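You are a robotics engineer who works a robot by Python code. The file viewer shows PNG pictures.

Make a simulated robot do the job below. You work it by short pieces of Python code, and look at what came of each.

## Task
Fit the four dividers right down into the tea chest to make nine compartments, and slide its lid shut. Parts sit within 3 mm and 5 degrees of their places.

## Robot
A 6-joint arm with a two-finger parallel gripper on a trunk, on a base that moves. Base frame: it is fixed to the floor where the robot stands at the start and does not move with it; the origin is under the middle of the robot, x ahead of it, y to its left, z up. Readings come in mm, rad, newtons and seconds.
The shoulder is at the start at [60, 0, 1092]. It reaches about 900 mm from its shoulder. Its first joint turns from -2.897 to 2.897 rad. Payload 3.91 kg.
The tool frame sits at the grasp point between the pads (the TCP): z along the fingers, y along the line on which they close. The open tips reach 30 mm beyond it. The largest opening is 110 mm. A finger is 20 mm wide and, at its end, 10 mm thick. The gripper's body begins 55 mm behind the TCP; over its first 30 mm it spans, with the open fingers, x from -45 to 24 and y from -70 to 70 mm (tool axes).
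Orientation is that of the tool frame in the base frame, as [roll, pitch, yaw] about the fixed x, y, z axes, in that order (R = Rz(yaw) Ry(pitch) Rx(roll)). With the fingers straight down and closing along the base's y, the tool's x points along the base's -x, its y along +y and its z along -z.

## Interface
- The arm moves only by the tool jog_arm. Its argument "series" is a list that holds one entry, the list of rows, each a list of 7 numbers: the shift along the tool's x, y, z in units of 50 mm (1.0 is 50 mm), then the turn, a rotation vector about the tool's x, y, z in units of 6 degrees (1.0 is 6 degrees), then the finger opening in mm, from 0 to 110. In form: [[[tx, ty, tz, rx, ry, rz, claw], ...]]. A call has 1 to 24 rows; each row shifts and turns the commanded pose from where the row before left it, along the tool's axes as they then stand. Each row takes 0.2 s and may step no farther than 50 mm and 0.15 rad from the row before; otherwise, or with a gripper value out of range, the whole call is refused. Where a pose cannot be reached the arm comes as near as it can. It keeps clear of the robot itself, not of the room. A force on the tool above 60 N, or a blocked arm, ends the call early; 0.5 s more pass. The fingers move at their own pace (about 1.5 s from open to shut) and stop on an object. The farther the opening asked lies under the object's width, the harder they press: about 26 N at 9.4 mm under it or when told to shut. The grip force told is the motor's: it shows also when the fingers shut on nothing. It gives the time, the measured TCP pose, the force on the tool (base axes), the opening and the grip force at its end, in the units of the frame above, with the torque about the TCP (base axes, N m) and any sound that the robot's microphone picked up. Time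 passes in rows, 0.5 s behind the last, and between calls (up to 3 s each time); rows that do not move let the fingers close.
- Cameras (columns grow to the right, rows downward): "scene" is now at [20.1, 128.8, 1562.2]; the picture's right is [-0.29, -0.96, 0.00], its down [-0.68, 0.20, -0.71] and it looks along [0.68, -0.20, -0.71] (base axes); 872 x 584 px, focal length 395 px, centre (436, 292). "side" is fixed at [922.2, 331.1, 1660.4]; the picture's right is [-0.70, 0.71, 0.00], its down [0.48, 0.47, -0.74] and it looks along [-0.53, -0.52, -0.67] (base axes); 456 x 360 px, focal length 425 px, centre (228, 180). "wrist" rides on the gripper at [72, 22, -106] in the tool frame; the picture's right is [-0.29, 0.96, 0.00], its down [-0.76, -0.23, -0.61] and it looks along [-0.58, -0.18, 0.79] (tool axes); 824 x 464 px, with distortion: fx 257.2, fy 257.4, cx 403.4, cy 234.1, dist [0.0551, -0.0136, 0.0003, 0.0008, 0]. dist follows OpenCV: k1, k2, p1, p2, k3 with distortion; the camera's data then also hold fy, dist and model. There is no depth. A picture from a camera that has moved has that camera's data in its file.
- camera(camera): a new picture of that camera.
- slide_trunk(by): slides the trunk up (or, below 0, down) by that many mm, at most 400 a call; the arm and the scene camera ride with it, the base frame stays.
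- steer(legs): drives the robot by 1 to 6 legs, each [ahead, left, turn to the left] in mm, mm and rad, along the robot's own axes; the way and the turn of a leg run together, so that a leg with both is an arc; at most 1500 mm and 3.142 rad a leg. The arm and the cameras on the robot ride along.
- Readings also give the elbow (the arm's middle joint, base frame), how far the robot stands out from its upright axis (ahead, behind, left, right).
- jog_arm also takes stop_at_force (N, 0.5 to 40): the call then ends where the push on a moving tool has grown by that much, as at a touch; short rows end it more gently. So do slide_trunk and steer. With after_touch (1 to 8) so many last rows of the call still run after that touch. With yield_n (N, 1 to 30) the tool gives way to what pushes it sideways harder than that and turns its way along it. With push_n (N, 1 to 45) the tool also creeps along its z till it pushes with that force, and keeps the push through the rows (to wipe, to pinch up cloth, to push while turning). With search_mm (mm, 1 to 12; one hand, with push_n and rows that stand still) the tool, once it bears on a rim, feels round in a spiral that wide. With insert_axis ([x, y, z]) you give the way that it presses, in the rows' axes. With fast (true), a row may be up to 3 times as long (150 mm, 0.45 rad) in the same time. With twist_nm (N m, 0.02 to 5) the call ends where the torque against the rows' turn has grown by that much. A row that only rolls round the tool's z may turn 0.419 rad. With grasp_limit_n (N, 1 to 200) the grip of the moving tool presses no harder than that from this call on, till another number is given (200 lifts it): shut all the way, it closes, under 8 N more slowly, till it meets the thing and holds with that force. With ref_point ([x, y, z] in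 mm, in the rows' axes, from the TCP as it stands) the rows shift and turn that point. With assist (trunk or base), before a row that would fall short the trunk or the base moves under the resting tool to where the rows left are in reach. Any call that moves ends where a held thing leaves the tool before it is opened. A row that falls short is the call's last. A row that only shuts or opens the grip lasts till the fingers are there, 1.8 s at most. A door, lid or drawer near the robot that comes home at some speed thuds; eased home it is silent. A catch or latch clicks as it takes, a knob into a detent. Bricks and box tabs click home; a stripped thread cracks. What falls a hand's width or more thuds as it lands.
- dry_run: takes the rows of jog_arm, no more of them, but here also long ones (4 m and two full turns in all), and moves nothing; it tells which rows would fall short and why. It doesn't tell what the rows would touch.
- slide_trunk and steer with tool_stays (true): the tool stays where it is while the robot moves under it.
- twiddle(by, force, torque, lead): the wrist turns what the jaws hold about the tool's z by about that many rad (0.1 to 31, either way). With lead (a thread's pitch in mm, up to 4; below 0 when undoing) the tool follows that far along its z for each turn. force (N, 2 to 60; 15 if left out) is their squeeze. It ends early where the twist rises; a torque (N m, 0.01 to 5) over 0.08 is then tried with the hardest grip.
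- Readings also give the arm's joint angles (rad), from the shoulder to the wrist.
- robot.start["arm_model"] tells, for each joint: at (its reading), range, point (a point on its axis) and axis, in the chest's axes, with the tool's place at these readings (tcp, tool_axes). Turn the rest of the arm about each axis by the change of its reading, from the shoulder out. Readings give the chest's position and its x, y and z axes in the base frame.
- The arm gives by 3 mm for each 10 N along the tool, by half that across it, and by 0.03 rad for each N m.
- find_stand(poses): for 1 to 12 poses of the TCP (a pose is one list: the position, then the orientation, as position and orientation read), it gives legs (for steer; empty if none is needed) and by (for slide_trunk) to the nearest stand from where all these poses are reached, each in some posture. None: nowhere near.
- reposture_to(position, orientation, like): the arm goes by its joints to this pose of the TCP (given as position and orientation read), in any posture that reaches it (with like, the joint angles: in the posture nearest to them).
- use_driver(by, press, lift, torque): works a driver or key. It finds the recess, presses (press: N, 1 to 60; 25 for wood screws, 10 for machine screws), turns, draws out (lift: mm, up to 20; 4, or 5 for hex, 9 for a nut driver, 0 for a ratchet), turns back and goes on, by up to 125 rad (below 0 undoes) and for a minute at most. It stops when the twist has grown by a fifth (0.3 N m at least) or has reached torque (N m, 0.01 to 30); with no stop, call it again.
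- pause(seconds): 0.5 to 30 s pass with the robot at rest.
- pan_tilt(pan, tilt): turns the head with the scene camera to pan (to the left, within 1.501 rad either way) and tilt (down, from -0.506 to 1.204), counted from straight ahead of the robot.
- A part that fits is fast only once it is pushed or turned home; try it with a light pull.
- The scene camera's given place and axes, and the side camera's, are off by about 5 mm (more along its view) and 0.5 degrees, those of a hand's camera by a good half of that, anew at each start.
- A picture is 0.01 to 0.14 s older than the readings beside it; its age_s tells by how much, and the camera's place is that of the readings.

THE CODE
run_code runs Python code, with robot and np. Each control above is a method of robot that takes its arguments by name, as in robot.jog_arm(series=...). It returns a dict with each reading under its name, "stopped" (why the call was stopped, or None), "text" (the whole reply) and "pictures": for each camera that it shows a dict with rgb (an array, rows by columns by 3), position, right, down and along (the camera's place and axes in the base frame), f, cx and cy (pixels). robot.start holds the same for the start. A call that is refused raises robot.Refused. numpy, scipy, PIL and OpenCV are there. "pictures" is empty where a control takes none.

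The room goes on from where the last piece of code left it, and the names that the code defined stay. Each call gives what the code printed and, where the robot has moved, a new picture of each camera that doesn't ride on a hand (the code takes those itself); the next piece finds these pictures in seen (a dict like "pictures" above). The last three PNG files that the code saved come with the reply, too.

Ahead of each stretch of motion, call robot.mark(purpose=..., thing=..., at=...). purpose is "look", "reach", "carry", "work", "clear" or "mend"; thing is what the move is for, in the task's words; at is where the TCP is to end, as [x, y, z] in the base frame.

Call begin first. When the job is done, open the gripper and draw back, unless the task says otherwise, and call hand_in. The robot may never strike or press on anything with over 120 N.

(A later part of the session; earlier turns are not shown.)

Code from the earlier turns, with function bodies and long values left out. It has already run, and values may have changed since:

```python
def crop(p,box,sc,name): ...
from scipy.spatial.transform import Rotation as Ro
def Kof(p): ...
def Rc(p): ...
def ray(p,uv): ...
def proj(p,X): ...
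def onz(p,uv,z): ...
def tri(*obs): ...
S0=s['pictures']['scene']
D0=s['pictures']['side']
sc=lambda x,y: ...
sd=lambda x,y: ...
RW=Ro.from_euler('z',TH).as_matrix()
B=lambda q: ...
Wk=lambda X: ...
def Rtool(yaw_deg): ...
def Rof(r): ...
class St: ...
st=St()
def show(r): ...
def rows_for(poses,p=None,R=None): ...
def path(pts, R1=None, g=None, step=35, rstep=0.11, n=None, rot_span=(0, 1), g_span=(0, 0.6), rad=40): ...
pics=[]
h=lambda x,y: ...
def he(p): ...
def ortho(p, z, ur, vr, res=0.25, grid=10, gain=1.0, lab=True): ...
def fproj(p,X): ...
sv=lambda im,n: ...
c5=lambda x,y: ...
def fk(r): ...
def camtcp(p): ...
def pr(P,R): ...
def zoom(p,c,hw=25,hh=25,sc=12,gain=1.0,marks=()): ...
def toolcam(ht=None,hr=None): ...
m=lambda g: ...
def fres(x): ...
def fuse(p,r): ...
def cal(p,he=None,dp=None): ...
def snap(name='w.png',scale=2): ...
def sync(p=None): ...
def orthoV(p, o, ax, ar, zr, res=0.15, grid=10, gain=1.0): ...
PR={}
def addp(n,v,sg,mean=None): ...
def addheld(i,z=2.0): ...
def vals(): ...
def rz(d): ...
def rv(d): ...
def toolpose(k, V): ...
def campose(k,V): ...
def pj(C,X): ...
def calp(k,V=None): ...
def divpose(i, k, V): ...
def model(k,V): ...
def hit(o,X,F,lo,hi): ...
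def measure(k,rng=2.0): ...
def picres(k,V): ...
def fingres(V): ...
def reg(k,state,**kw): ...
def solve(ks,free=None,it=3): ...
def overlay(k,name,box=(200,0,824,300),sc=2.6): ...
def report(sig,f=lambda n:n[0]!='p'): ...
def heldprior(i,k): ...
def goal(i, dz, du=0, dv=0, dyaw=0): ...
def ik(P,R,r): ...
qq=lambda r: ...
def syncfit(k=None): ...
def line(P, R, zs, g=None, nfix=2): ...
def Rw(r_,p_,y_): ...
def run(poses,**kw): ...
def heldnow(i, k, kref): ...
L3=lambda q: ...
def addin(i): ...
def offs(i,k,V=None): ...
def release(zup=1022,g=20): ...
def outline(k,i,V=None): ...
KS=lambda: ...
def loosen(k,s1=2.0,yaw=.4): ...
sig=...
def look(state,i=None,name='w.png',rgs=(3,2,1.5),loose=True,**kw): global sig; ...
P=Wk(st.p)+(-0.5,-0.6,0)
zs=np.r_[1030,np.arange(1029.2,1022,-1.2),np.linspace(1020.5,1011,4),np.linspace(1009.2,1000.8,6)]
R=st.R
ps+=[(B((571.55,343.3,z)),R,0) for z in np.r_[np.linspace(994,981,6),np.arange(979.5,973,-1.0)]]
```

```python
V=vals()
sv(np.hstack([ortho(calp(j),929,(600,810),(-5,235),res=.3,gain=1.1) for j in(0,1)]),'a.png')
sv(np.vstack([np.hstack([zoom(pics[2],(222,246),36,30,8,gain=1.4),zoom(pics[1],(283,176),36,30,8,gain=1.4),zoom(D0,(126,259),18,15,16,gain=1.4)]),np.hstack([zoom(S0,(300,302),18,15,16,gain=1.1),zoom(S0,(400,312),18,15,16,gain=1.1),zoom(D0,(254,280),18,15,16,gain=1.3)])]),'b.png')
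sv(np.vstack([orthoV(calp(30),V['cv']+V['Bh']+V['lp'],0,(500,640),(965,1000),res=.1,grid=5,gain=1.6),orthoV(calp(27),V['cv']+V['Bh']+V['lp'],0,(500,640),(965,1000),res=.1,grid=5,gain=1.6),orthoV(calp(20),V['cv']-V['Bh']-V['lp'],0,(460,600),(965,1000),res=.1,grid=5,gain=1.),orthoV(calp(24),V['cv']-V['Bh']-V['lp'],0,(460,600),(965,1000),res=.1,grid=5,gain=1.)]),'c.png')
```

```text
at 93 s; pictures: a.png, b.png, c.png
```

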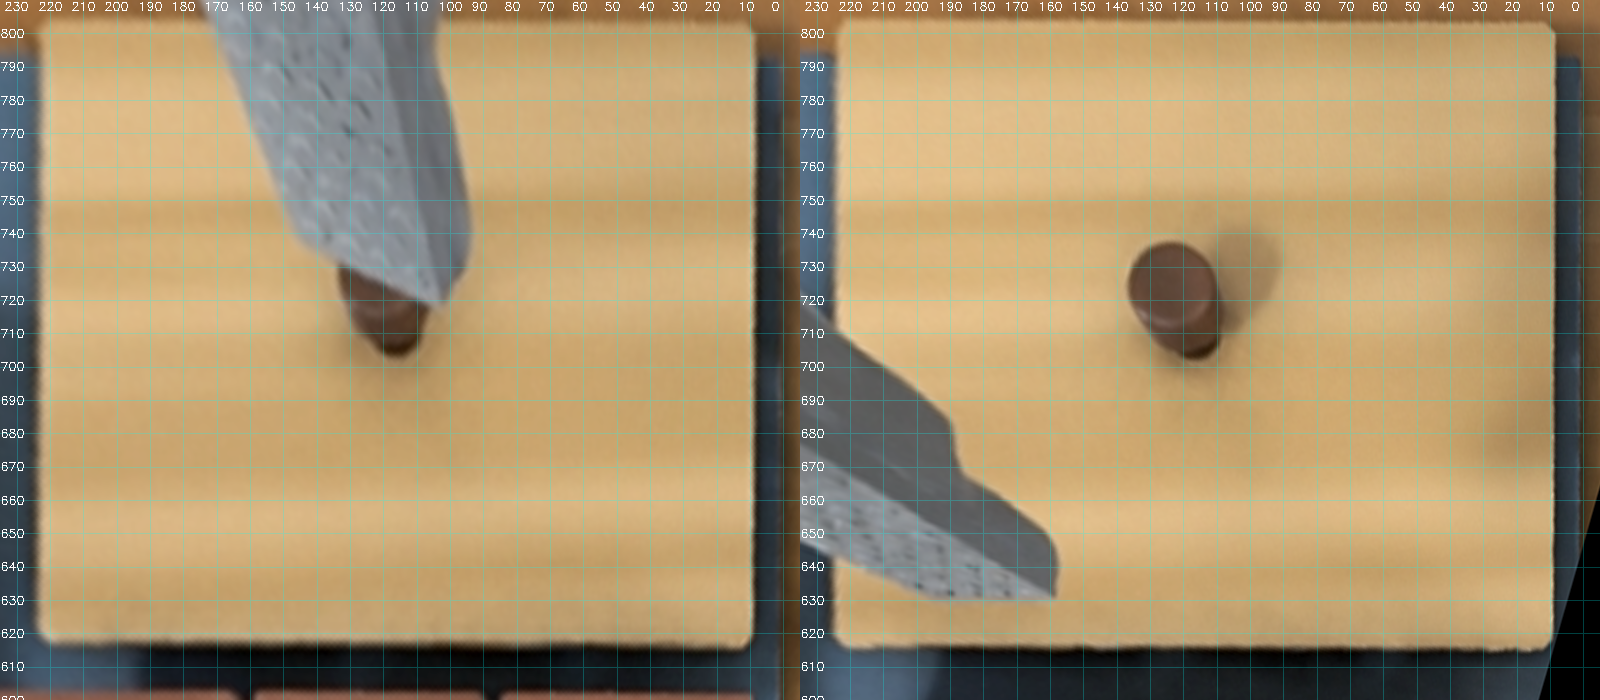

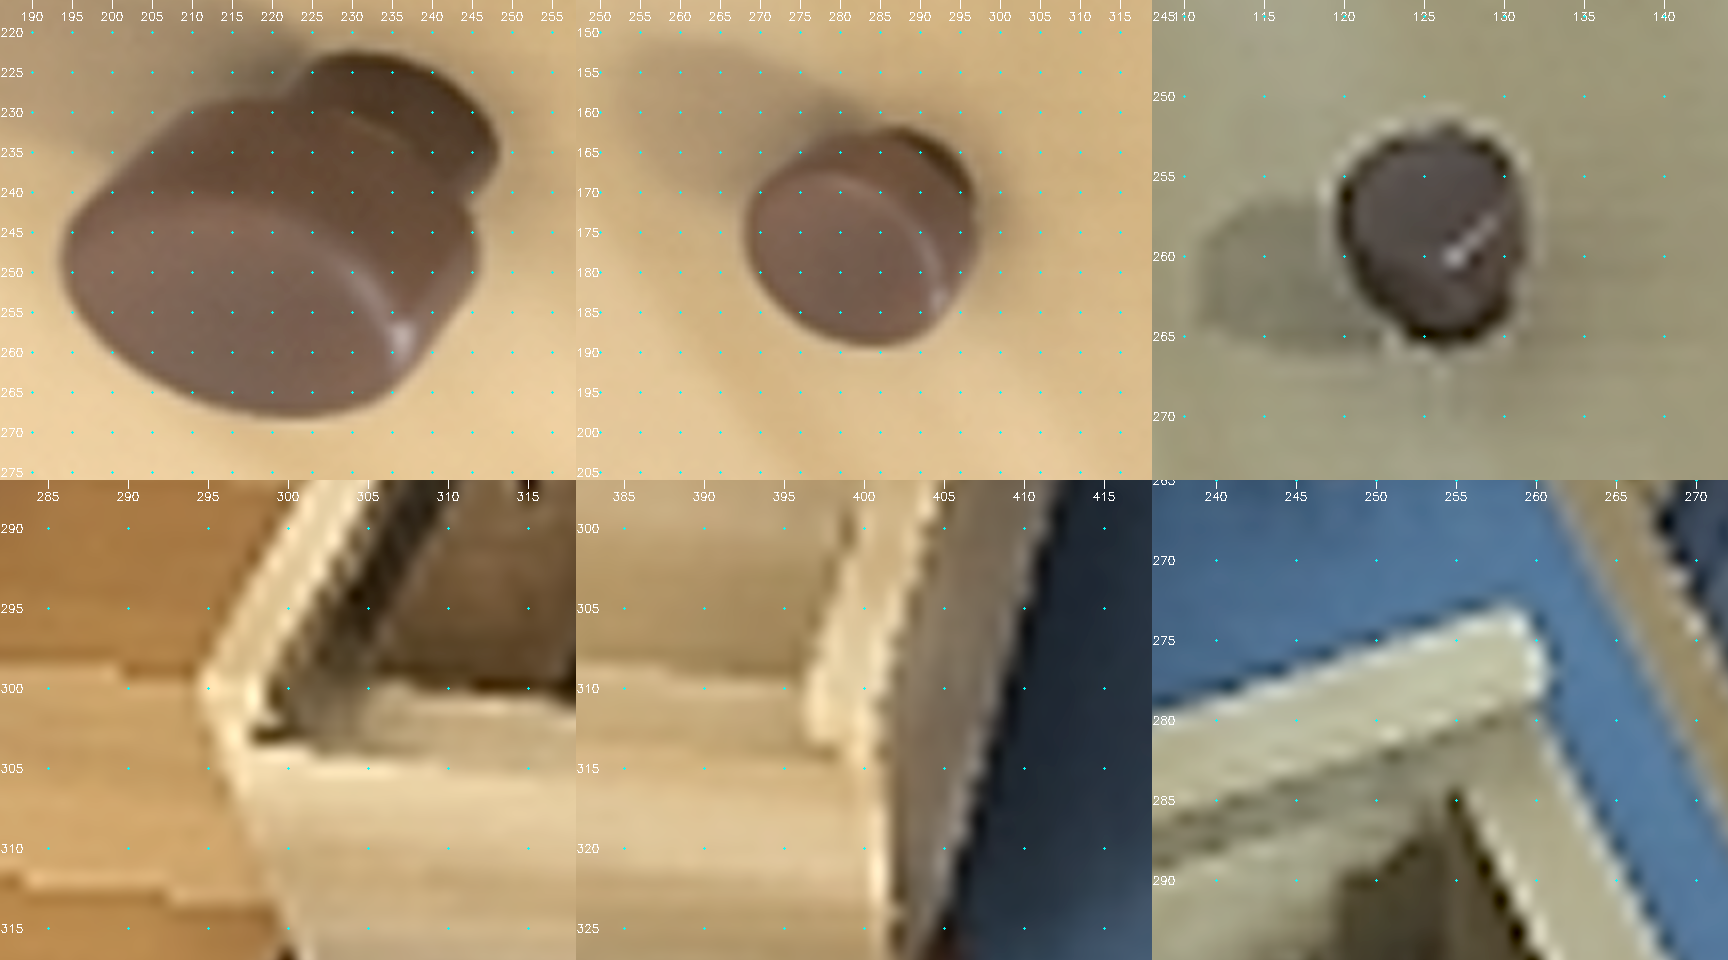

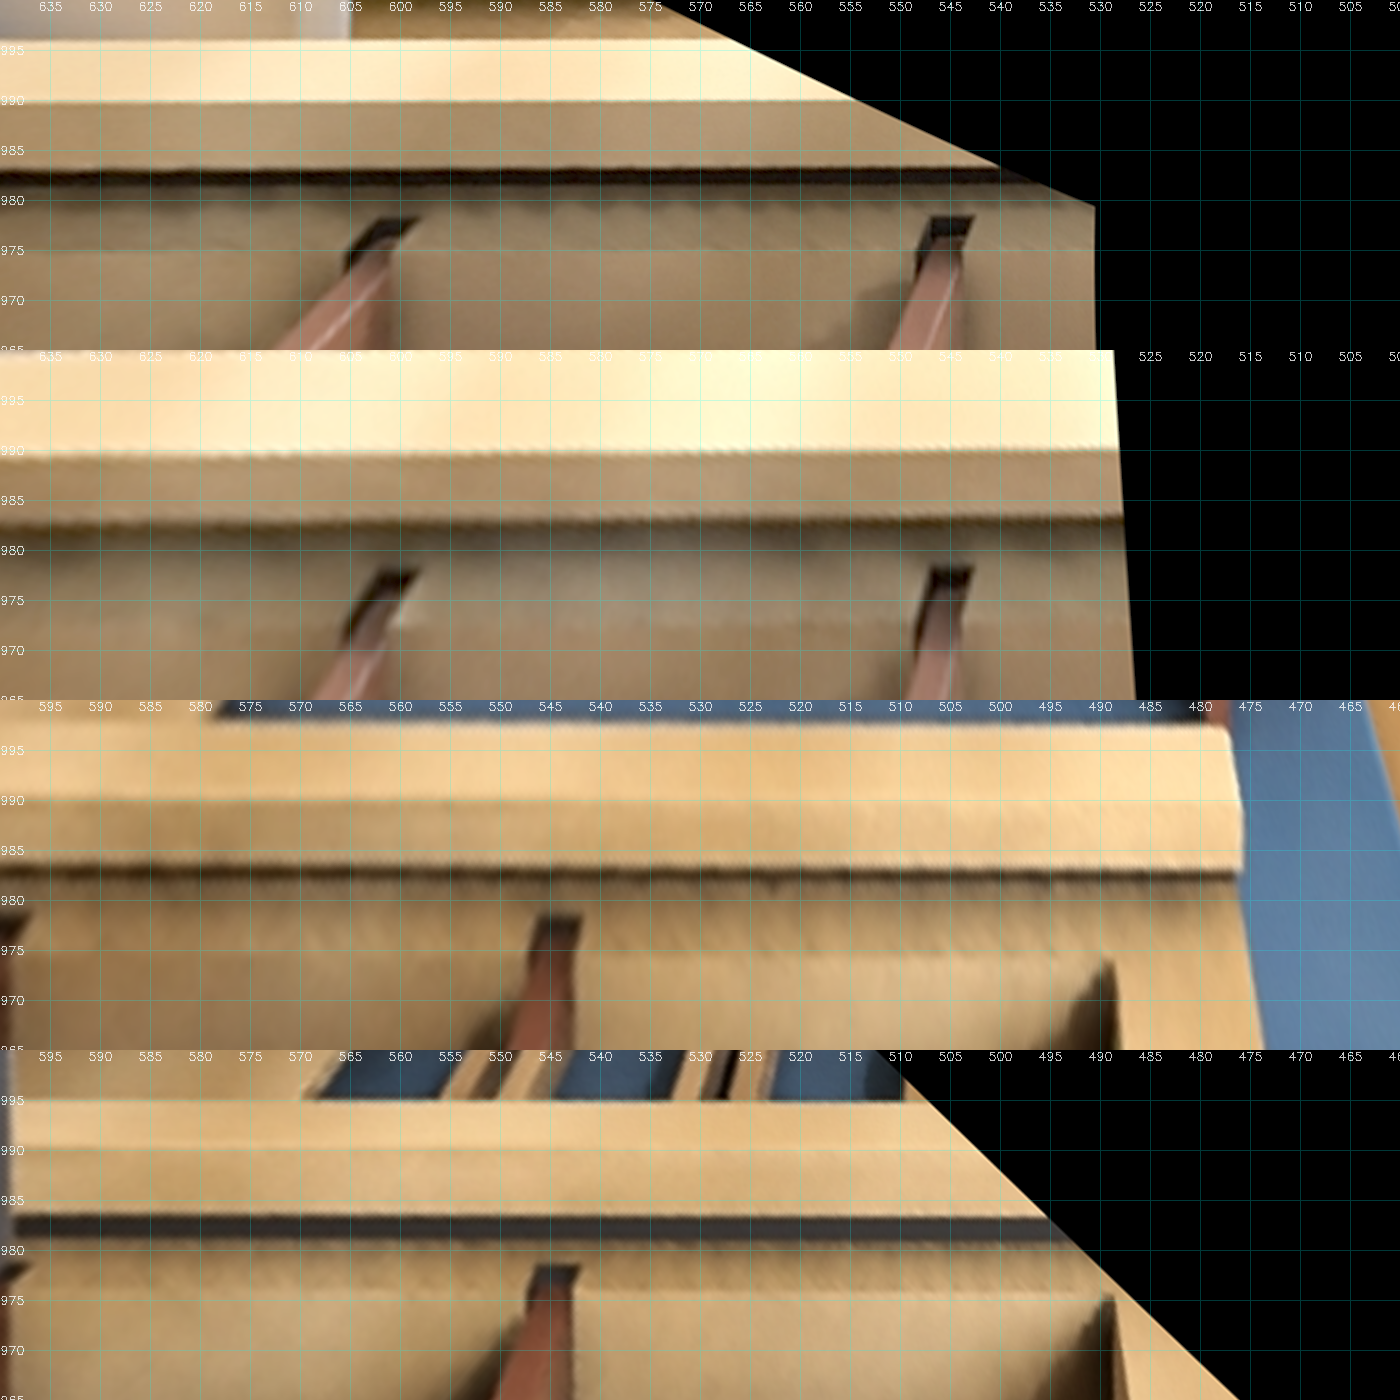

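```python
addin(1);addp('i1z',-1.8,.5)
robot.mark(purpose='clear',thing='second short divider',at=L3((571.5,343.3,1022)))
r=release()
robot.mark(purpose='reach',thing='lid (by its knob)',at=L3((706.7,114.8,970)))
ps=path([(585,320,1055),(706.7,114.8,1045),(706.7,114.8,970)],Rw(0,0.0,-90.15),g=46,step=36,rad=45,n=18,rot_span=(0,.88),g_span=(0.1,1))
print(np.abs(np.array(rows_for(ps))[:,5]).max()*np.radians(6));print(robot.dry_run(series=[rows_for(ps)])['text'])
r=run(ps)
snap();k=len(pics)-1;reg(k,[None]*4);pics[k]['meas']=[]
sv(np.hstack([ortho(calp(j),935.3,(605,810),(0,230),res=.26,gain=1.1) for j in(1,k)]),'a.png')
```

```text
t 94.4 uvz [ 571.43  341.93 1020.7 ] rpy [ -0.15   0.11 179.99] F [ 0.11 -0.72 -0.1 ] T [ 0.01 -0.    0.03] gap 19.5 0.1 stop None
   aim [ 571.55  343.3  1022.  ][ -0.08   0.14 179.93] fk [ 571.51  341.85 1022.2 ][ -0.02   0.07 179.79] meanF  []
0.1315608555985898
every row is in reach
t 98.4 uvz [707.06 113.78 969.7 ] rpy [  0.15   0.29 -90.28] F [-0.11  0.94 -0.1 ] T [-0.01 -0.04 -0.01] gap 45.3 0.1 stop None
   aim [706.7 114.8 970. ][  0.     0.   -90.15] fk [706.97 114.27 967.83][ -0.03   0.27 -90.35] meanF  []
pic 31 cam [707.71 114.   969.96][  0.02   0.36 -90.4 ] fk [706.97 114.27 967.83][ -0.03   0.27 -90.35] fused [707.14 114.12 968.63][  0.02   0.29 -90.35]
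at 98 s; pictures: scene, side, w.png, a.png
```

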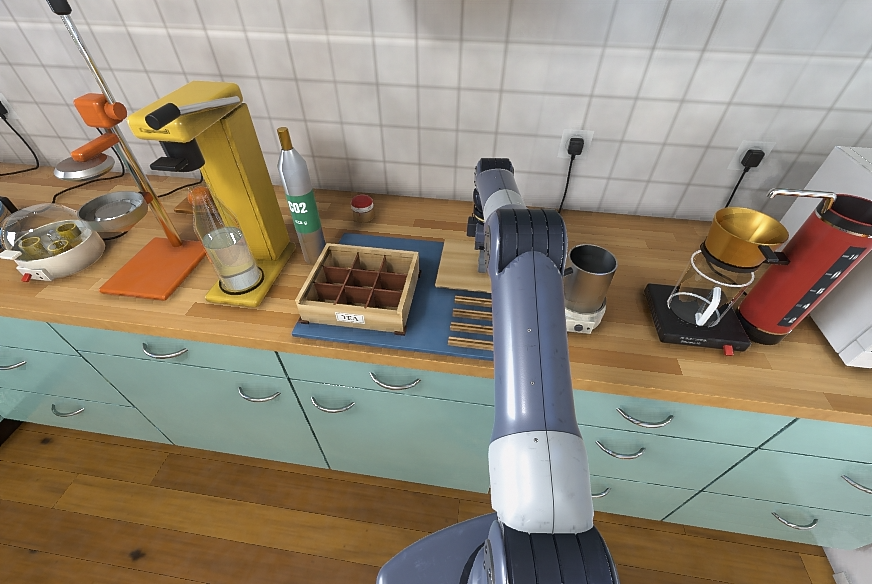

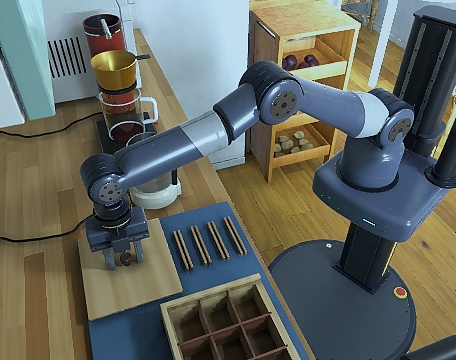

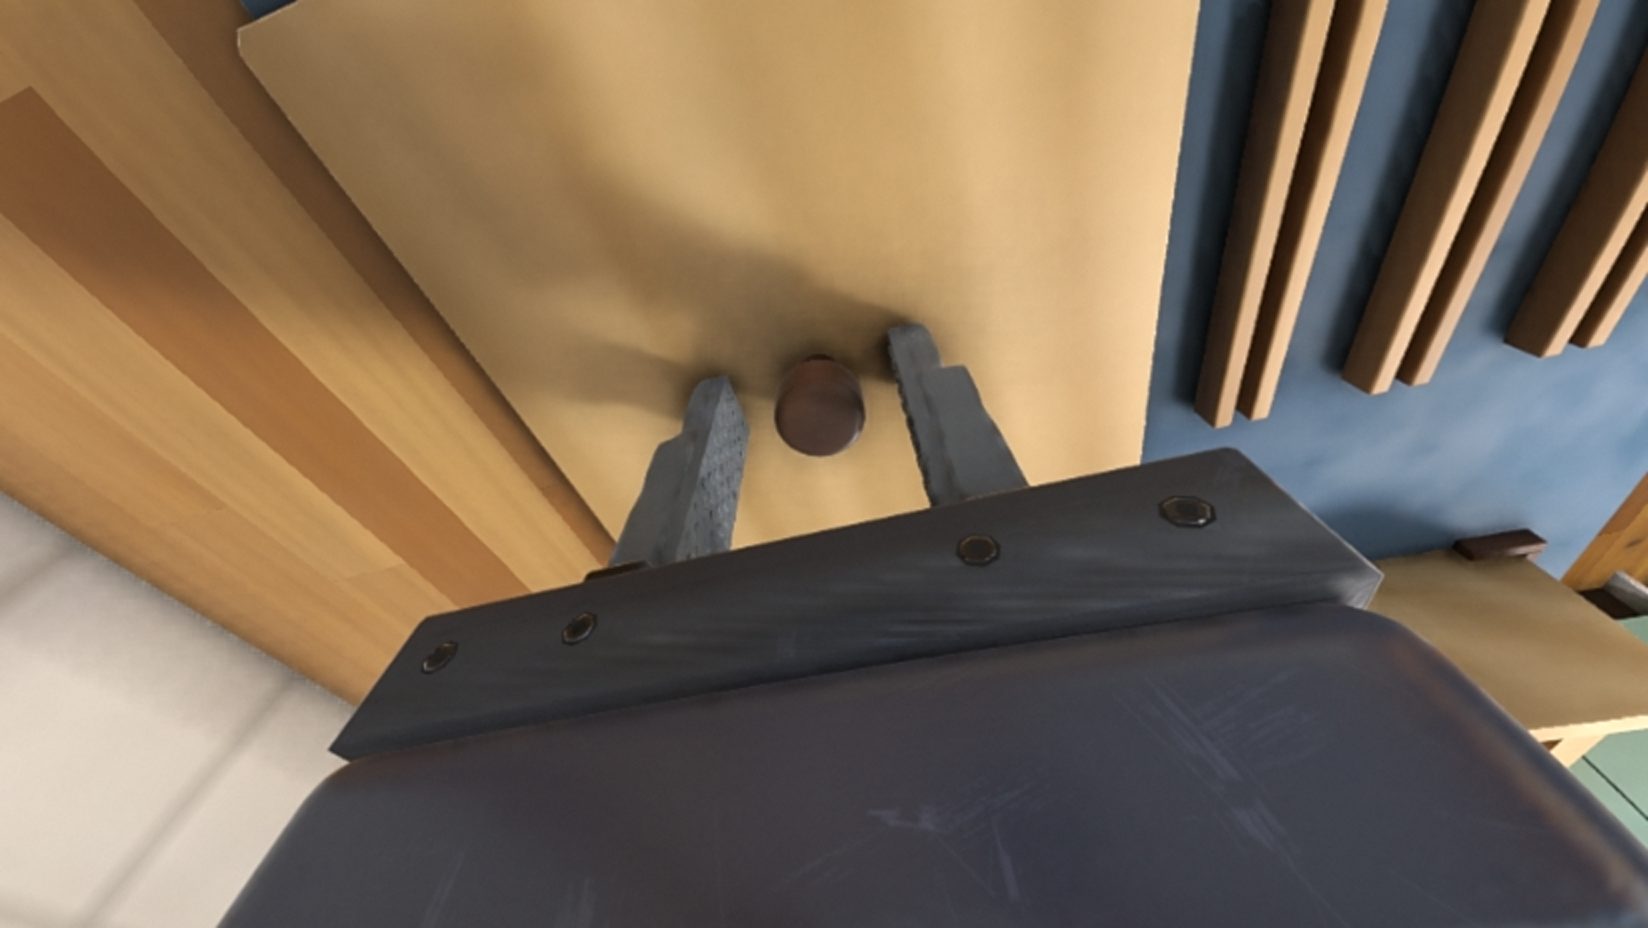

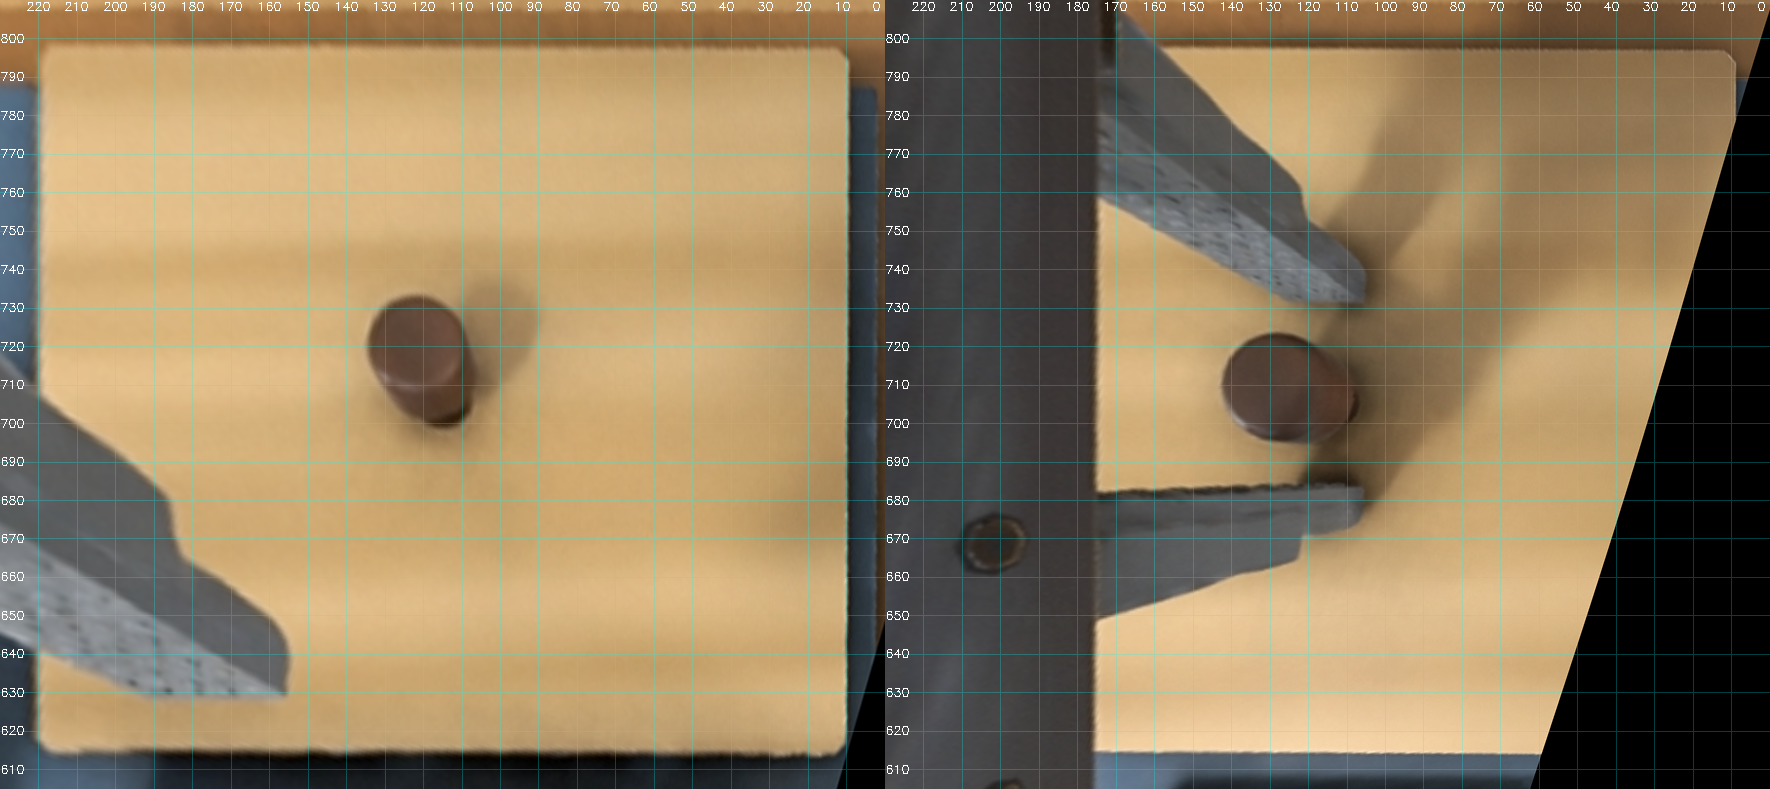

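```python
for n,v,sg in[('lu',705.8,2),('lv',114.3,2),('lz',935.3,2),('lyaw',-.22,.5),('LA',91.5,1),('LB',105,1)]: addp(n,v,sg)
model0=model
def lidpose(k,V):
    s_=pics[k]['lid']
    if s_=='mat': return np.array([V['lu'],V['lv'],V['lz']]),rz(V['lyaw'])
    P,R=toolpose(k,V);g=lambda n:V['g%s%s'%(s_,n)]
    Rl=R@rv([g('rx'),g('ry'),g('rz')])@np.array([[0,-1,0],[-1,0,0],[0,0,-1.]])
    return P+R@[g('x'),g('y'),g('z')]-Rl@[0,0,17],Rl   # g xyz: knob head's middle
def model(k,V):
    E,BX=model0(k,V)
    if pics[k].get('lid'):
        F=lidpose(k,V);A,Bh=V['LA'],V['LB'];c=(campose(k,V)[0]-F[0])@F[1]
        def add(n,a,b): E[n]=(F[0]+F[1]@a,F[0]+F[1]@b)
        for j,(b0,b1) in enumerate([(-Bh+6,-40),(-40,20),(20,Bh-6)]):
            add('l_b%d'%j,(A,b0,0),(A,b1,0))
            if c[0]>-A: add('l_f%d'%j,(-A,b0,0),(-A,b1,0))
        for j,(a0,a1) in enumerate([(-A+6,60),(60,A-5)]):
            if c[1]>-Bh: add('l_r%d'%j,(a0,-Bh,0),(a1,-Bh,0))
            if c[1]<Bh: add('l_l%d'%j,(a0,Bh,0),(a1,Bh,0))
        BX.append(('l',F,(-A,-Bh,-4),(A,Bh,0)))
    return E,BX
for j in(0,1,2,3,31):
    pics[j]['lid']='mat'
for rg in(2.5,1.5):
    for j in(0,1,2,3,31): measure(j,rg)
    sig=solve(KS(),it=2)
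report(sig,lambda n:n[0] in 'lLc');print(pr(B(toolpose(31,vals())[0]),RW@toolpose(31,vals())[1]))
r=run([(st.p+B((-1.0,0,0)),st.R,0)]*4)
snap();k=len(pics)-1;reg(k,[None]*4,lid='a')
def lidprior(tag,k):
    V=vals();P,R=toolpose(k,V);t=R.T@(np.array([V['lu'],V['lv'],V['lz']+17])-P);w=np.degrees(Ro.from_matrix(R.T@rz(V['lyaw'])@np.array([[0,-1,0],[-1,0,0],[0,0,-1.]]).T).as_rotvec());print(t,w)
    for n,v,sg in[('x',t[0],.7),('y',-.15,.15),('z',t[2],.4),('rx',w[0],.3),('ry',w[1],.3),('rz',w[2],1)]: addp('g'+tag+n,v,sg)
lidprior('a',k)
for rg in(3,1.5):
    measure(k,rg);sig=solve(KS(),it=2)
report(sig,lambda n:n[0] in 'lLg');overlay(k,'w.png',box=(60,0,700,300),sc=2.5)
```

```text
cu=571.91(0.12) cv=377.66(0.14) cz=978.69(0.34) cyaw=-0.25(0.06) lp=4.02(0.07) Ll=100.93(0.19) Ls=86.11(0.14) lu=705.96(0.27) lv=114.41(0.25) lz=935.62(0.57) lyaw=-0.27(0.06) LA=91.18(0.36) LB=104.65(0.20)
[707.19 114.34 968.64][  0.02   0.33 -90.33]
t 99.2 uvz [707.07 114.22 969.9 ] rpy [  0.03   0.29 -90.28] F [-0.12  0.5   0.1 ] T [ 0.02 -0.07 -0.01] gap 22.4 26.1 stop None
   aim [705.7 114.8 970. ][  0.     0.   -90.15] fk [706.81 115.58 968.82][ -0.08   0.27 -90.24] meanF [ 0.21 -0.07  0.4 ] []
pic 32 cam [707.77 114.47 970.3 ][ -0.05   0.33 -90.4 ] fk [706.81 115.58 968.82][ -0.08   0.27 -90.24] fused [707.06 115.09 969.33][ -0.05   0.28 -90.28]
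[ 0.76  1.08 16.71] [ 0.05  0.28 -0.01]
lp=4.02(0.07) Ll=100.94(0.19) Ls=86.13(0.14) lu=705.98(0.26) lv=114.44(0.23) lz=935.40(0.35) lyaw=-0.27(0.06) LA=91.32(0.26) LB=104.70(0.17) gax=0.36(0.20) gay=-0.16(0.14) gaz=16.58(0.34) garx=0.12(0.12) gary=0.37(0.06) garz=-0.03(0.07)
at 99 s; pictures: scene, side, w.png
```

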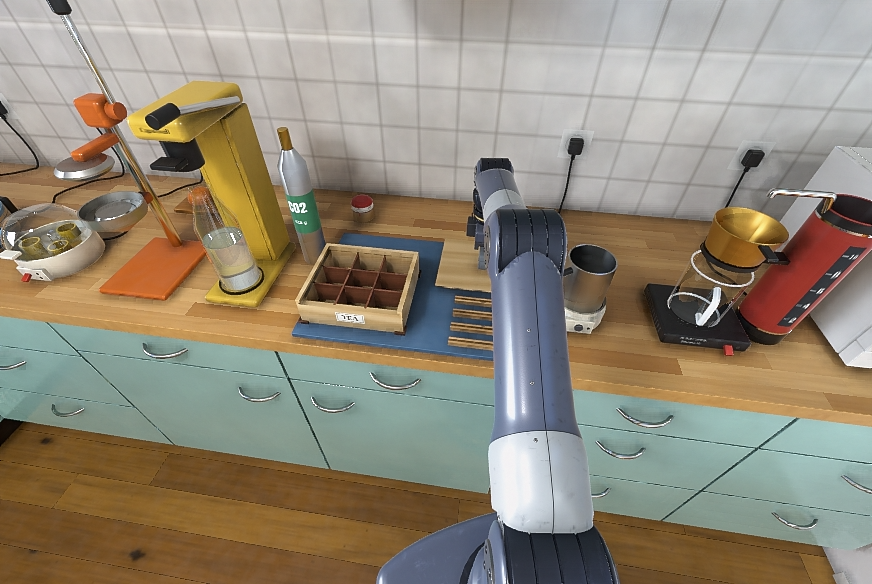

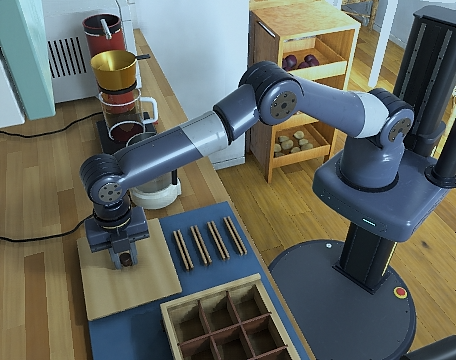

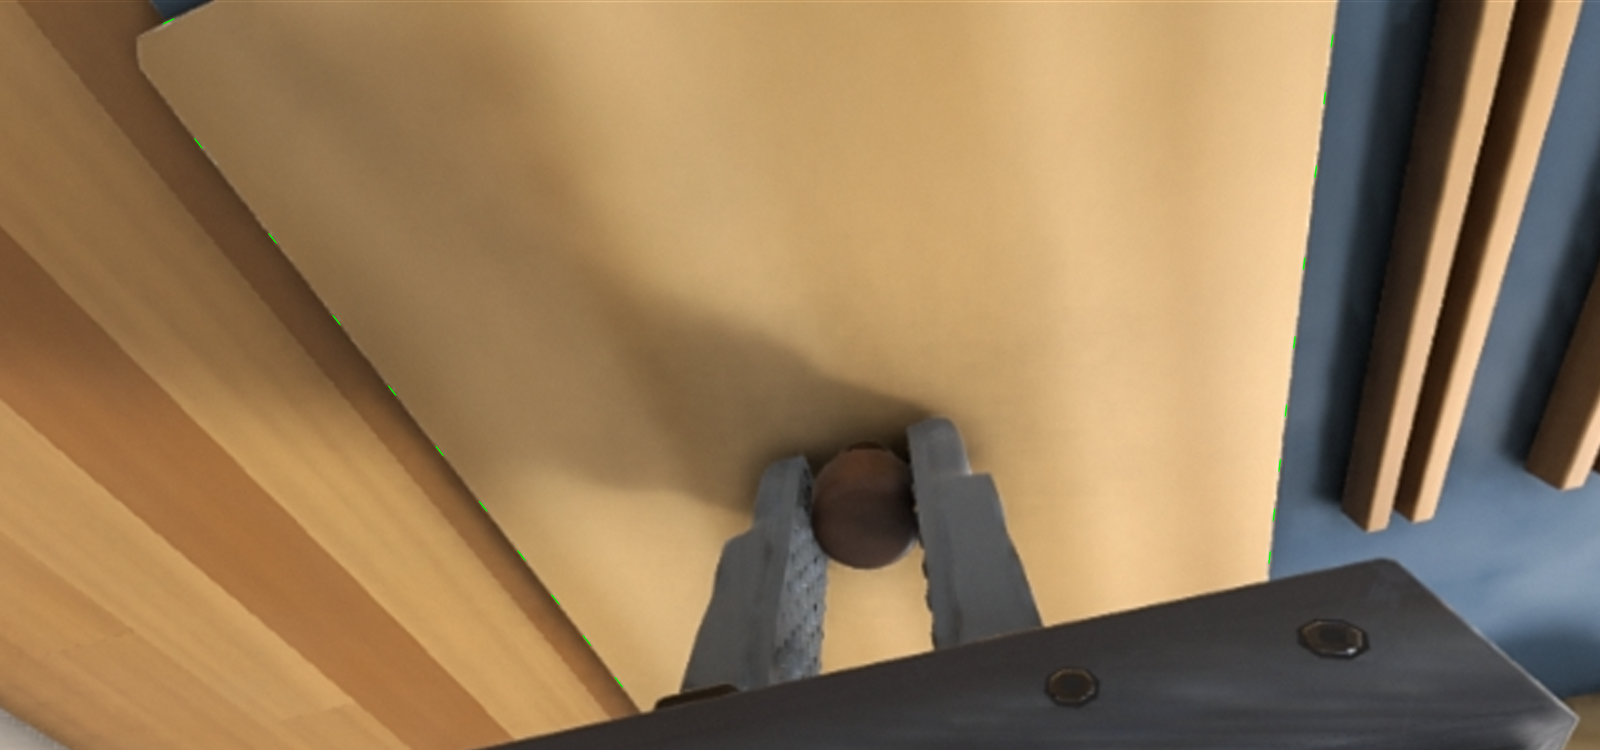

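```python
MM=np.array([[0,-1,0],[-1,0,0],[0,0,-1.]])
def lidgoal(tag,gap,ztop,dv=0,pitch=0):
    # gap: leading edge in front of the chest's front face; ztop: lid's top (at leading edge) over the ledge; pitch>0 nose down
    V=vals();g=lambda n:V['g'+tag+n];Rl=rz(V['cyaw'])@rv([0,pitch,0])
    E_=np.array([V['cu'],V['cv'],V['cz']])+rz(V['cyaw'])@[-V['A']-V['tw']-gap,dv,ztop]
    K=E_+Rl@[-V['LA'],0,17];R=Rl@MM.T@rv([g('rx'),g('ry'),g('rz')]).T
    return K-R@[g('x'),g('y'),g('z')],RW@R
def lidoffs(k):
    V=vals();F=lidpose(k,V);c=np.array([V['cu'],V['cv'],V['cz']])
    for nm,q in[('lead R',(1,-1)),('lead L',(1,1)),('trail R',(-1,-1)),('trail L',(-1,1))]:
        X=rz(V['cyaw']).T@(F[0]+F[1]@[q[0]*V['LA'],q[1]*V['LB'],0]-c);print('  ',nm,'in %.1f dv %.2f ztop %.2f'%(X[0]+V['A']+V['tw'],X[1]-q[1]*V['LB'],X[2]))
P,R=lidgoal('a',8,4.8,dv=-1.2);print(pr(B(P),R))
robot.mark(purpose='carry',thing='lid, to the mouth of its grooves',at=L3(P))
q=Wk(st.p)
ps=path([(q[0],q[1],1058),(P[0]-7,P[1],1058),P],R,step=30,rad=42,n=23);print(robot.dry_run(series=[rows_for(ps)])['text'])
r=run(ps)
def newgrip(tag,old,sg=(.4,.1,.2,.25,.5,.6)):
    for n,s_ in zip(('x','y','z','rx','ry','rz'),sg): addp('g'+tag+n,PR['g'+old+n][0],s_)
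newgrip('b','a')
k=look(['in']*4,chest=True,lid='b',lip=True,drop=('d1_s','d2_s','d4_s','d3_s'));report(sig,lambda n:n[0] in 'gi');lidoffs(k);overlay(k,'w.png',box=(0,0,640,400),sc=2.5)
```

```text
[ 376.92  377.56 1017.01][ -0.12   0.37 -90.28]
every row is in reach
t 104.9 uvz [ 376.94  377.36 1018.2 ] rpy [  0.15   0.29 -90.28] F [ 0.23  0.22 -1.7 ] T [-0.02 -0.01  0.  ] gap 22.4 25.5 stop None
   aim [ 376.92  377.56 1017.01][ -0.12   0.37 -90.28] fk [ 377.28  377.35 1018.14][ -0.08   0.26 -90.22] meanF  []
pic 33 cam [ 377.01  376.68 1018.47][ -0.02   0.14 -90.33] fk [ 377.28  377.35 1018.14][ -0.08   0.26 -90.22] fused [ 377.16  377.22 1018.22][ -0.02   0.24 -90.25]
  n 109 med 0.37 dp [ 0.9   0.65 -0.01 -0.02  0.03 -0.08]
  tool [ 378.06  377.87 1018.21][ -0.05   0.22 -90.33]
i4u=-0.50(0.12) i4v=-0.00(0.60) i4z=-1.93(0.11) i4yaw=0.04(0.04) i2u=-0.29(0.08) i2v=0.00(0.60) i2z=-1.96(0.09) i2yaw=0.14(0.03) i3u=-0.00(0.50) i3v=-0.01(0.10) i3z=-2.08(0.23) i3yaw=-0.02(0.03) i1u=0.00(0.50) i1v=0.05(0.14) i1z=-1.75(0.48) i1yaw=-0.02(0.07) gax=0.36(0.19) gay=-0.16(0.14) gaz=16.58(0.18) garx=0.12(0.12) gary=0.37(0.06) garz=-0.03(0.07) gbx=0.33(0.18) gby=-0.16(0.10) gbz=16.59(0.17) gbrx=0.08(0.09) gbry=0.34(0.07) gbrz=-0.02(0.07)
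   lead R in -7.0 dv -1.04 ztop 6.24
   lead L in -6.8 dv -1.04 ztop 5.81
   trail R in -189.6 dv -0.86 ztop 6.17
   trail L in -189.4 dv -0.86 ztop 5.73
at 105 s; pictures: scene, side, w.png
```

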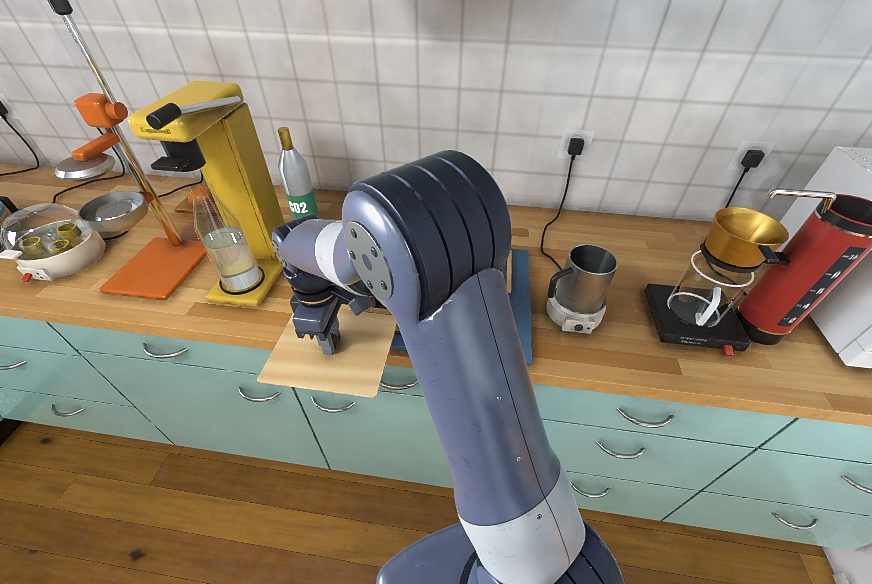

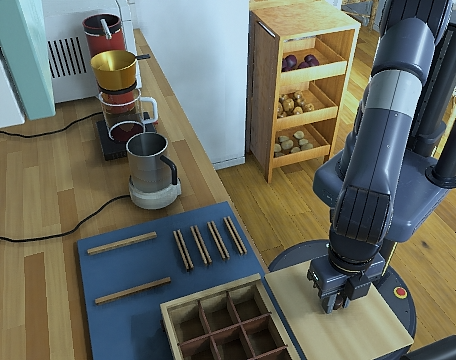

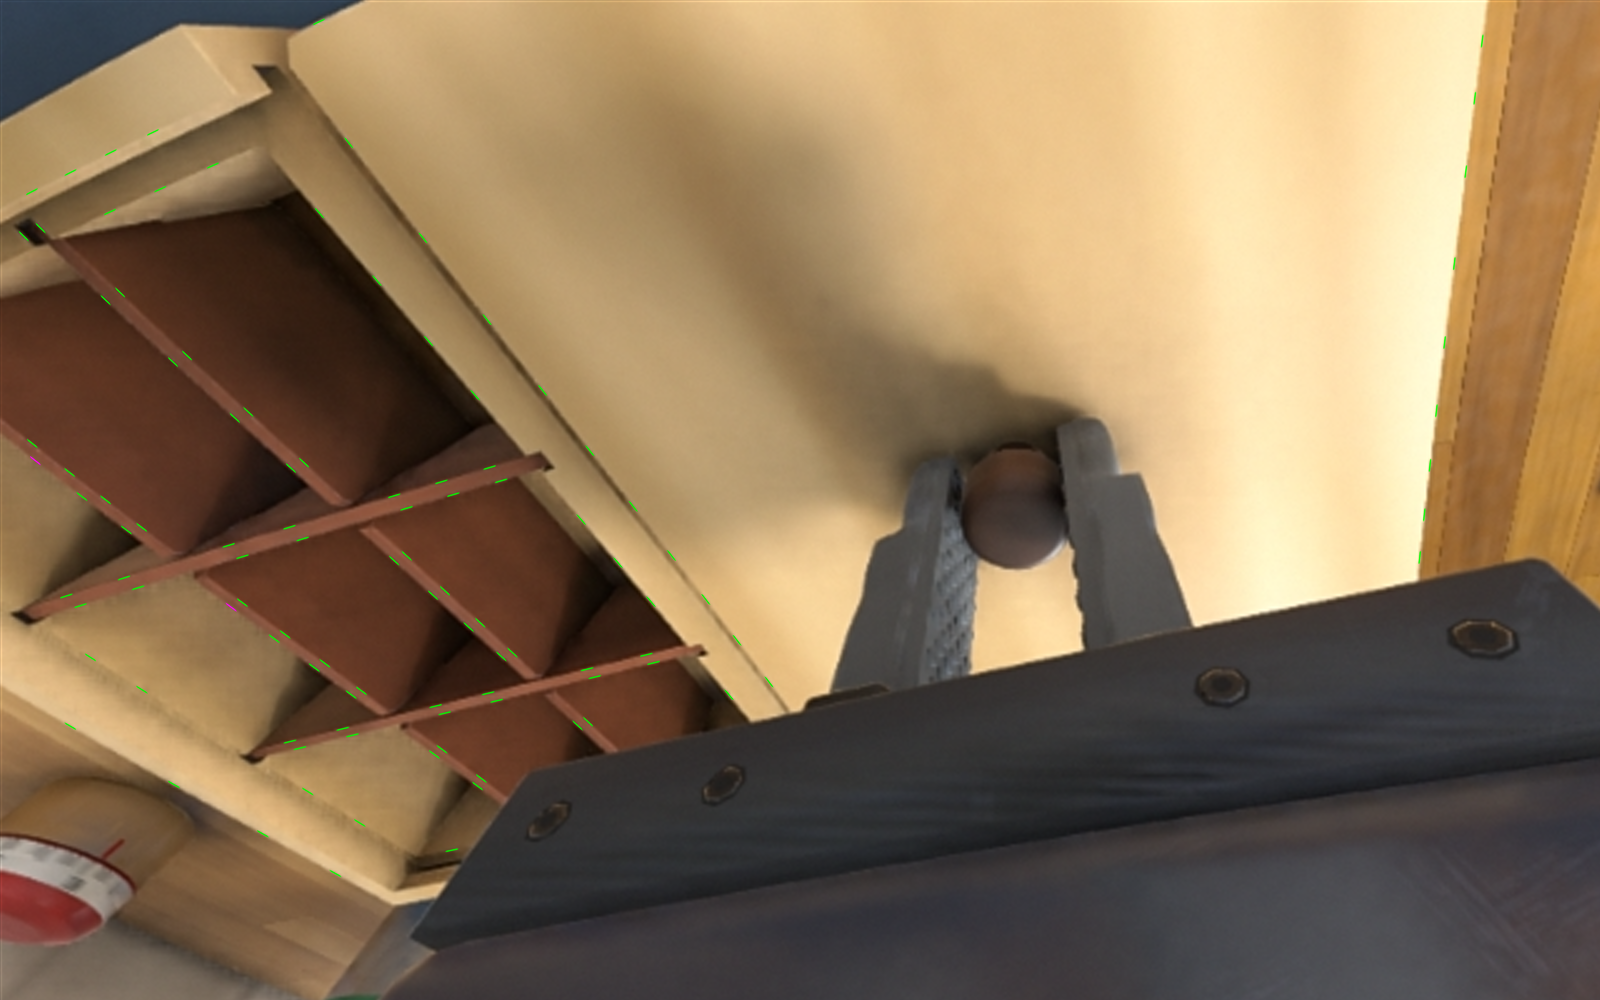

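```python
V=vals();uf=V['cu']-V['A']-V['tw']+np.radians(V['cyaw'])*104
a=orthoV(calp(33),uf,1,(260,290),(968,995),res=.04,grid=2,gain=1.)
print('expected lid right edge v',V['cv']-V['LB']-np.radians(V['cyaw'])*95.7,'ledge',V['cz'])
b=orthoV(calp(27),V['lv']+V['LB']+1.5,0,(610,650),(918,945),res=.04,grid=2,gain=1.2)
sv(np.hstack([a,b]),'a.png')
sv(np.vstack([orthoV(calp(12),V['lu']-V['LA'],1,(5,70),(922,945),res=.05,grid=2,gain=1.4),orthoV(calp(25),V['lu']-V['LA'],1,(5,70),(922,945),res=.05,grid=2,gain=1.4)]),'b.png')
sv(orthoV(calp(33),V['cu']+V['A']+V['lp'],1,(262,400),(968,998),res=.1,grid=5,gain=1.),'c.png')
```

```text
expected lid right edge v 273.4085946239857 ledge 978.6377549541363
at 105 s; pictures: a.png, b.png, c.png
```

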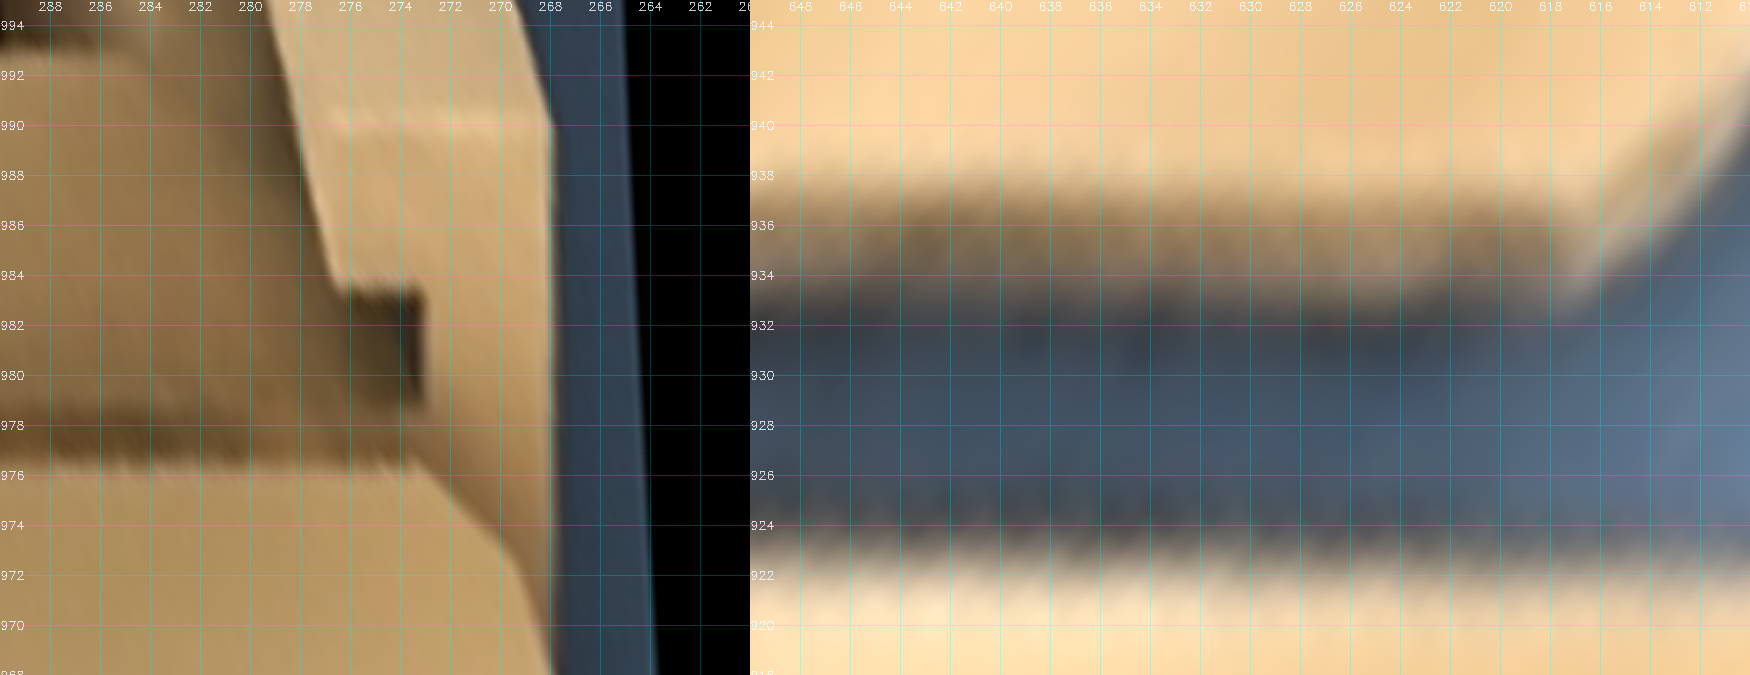

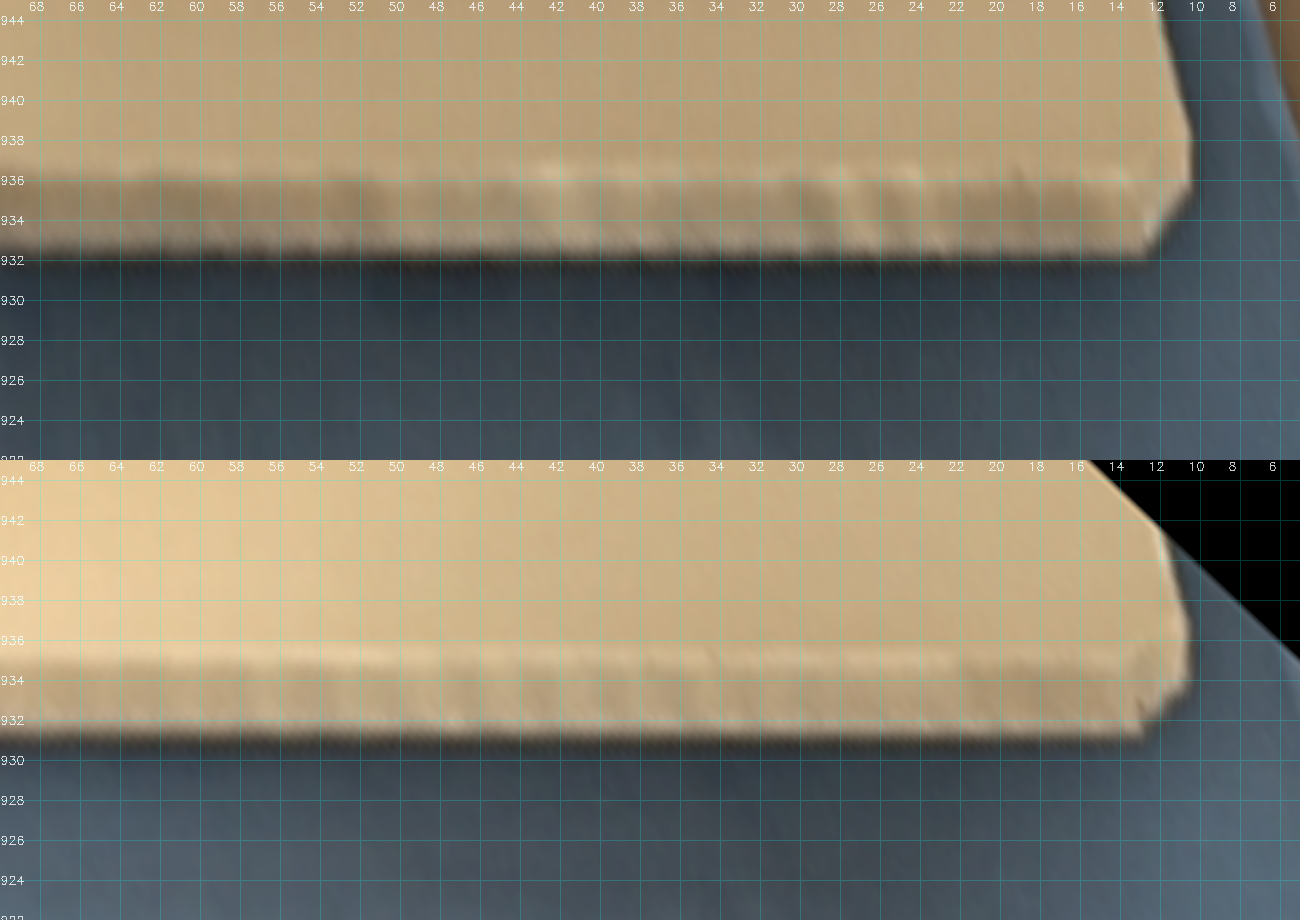

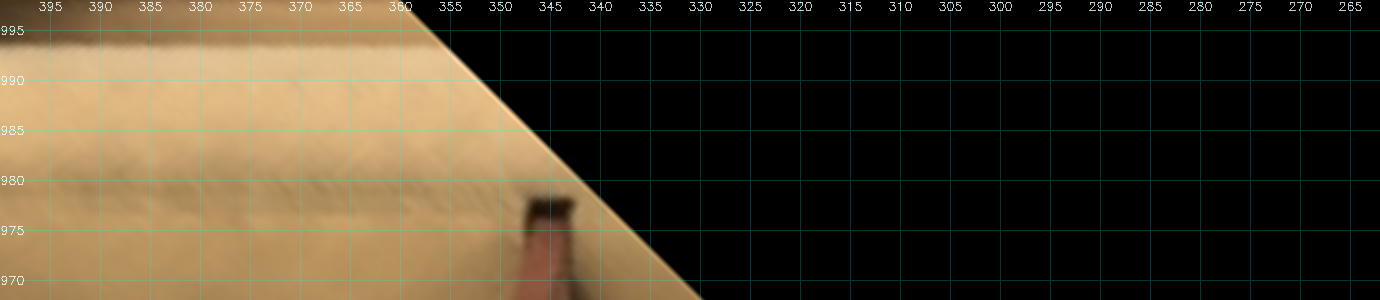

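```python
q=Wk(st.p);d=np.array([5.3,0.9,-1.3])
r=run([(B(q+d*f),st.R,0) for f in(.3,.7,1)])
k=look(['in']*4,chest=True,lid='b',lip=True,drop=('d1_s','d2_s','d4_s','d3_s'));lidoffs(k);overlay(k,'w.png',box=(0,0,400,300),sc=3.5)
```

```text
t 105.8 uvz [ 382.08  377.22 1018.4 ] rpy [  0.03   0.17 -90.28] F [ 0.42  0.53 -1.1 ] T [-0.05 -0.    0.01] gap 22.4 25.8 stop None
   aim [ 382.22  378.46 1015.71][ -0.12   0.37 -90.28] fk [ 382.62  377.99 1018.37][ -0.08   0.26 -90.33] meanF  []
pic 34 cam [ 381.69  377.03 1018.25][ -0.06   0.21 -90.33] fk [ 382.62  377.99 1018.37][ -0.08   0.26 -90.33] fused [ 382.32  377.64 1018.35][ -0.05   0.23 -90.32]
  n 114 med 0.49 dp [ 0.61  0.98 -0.11  0.    0.02  0.01]
  tool [ 382.94  378.62 1018.24][ -0.08   0.24 -90.31]
   lead R in -2.1 dv -0.22 ztop 6.18
   lead L in -2.1 dv -0.22 ztop 5.77
   trail R in -184.7 dv -0.17 ztop 6.25
   trail L in -184.6 dv -0.17 ztop 5.84
at 106 s; pictures: scene, side, w.png
```

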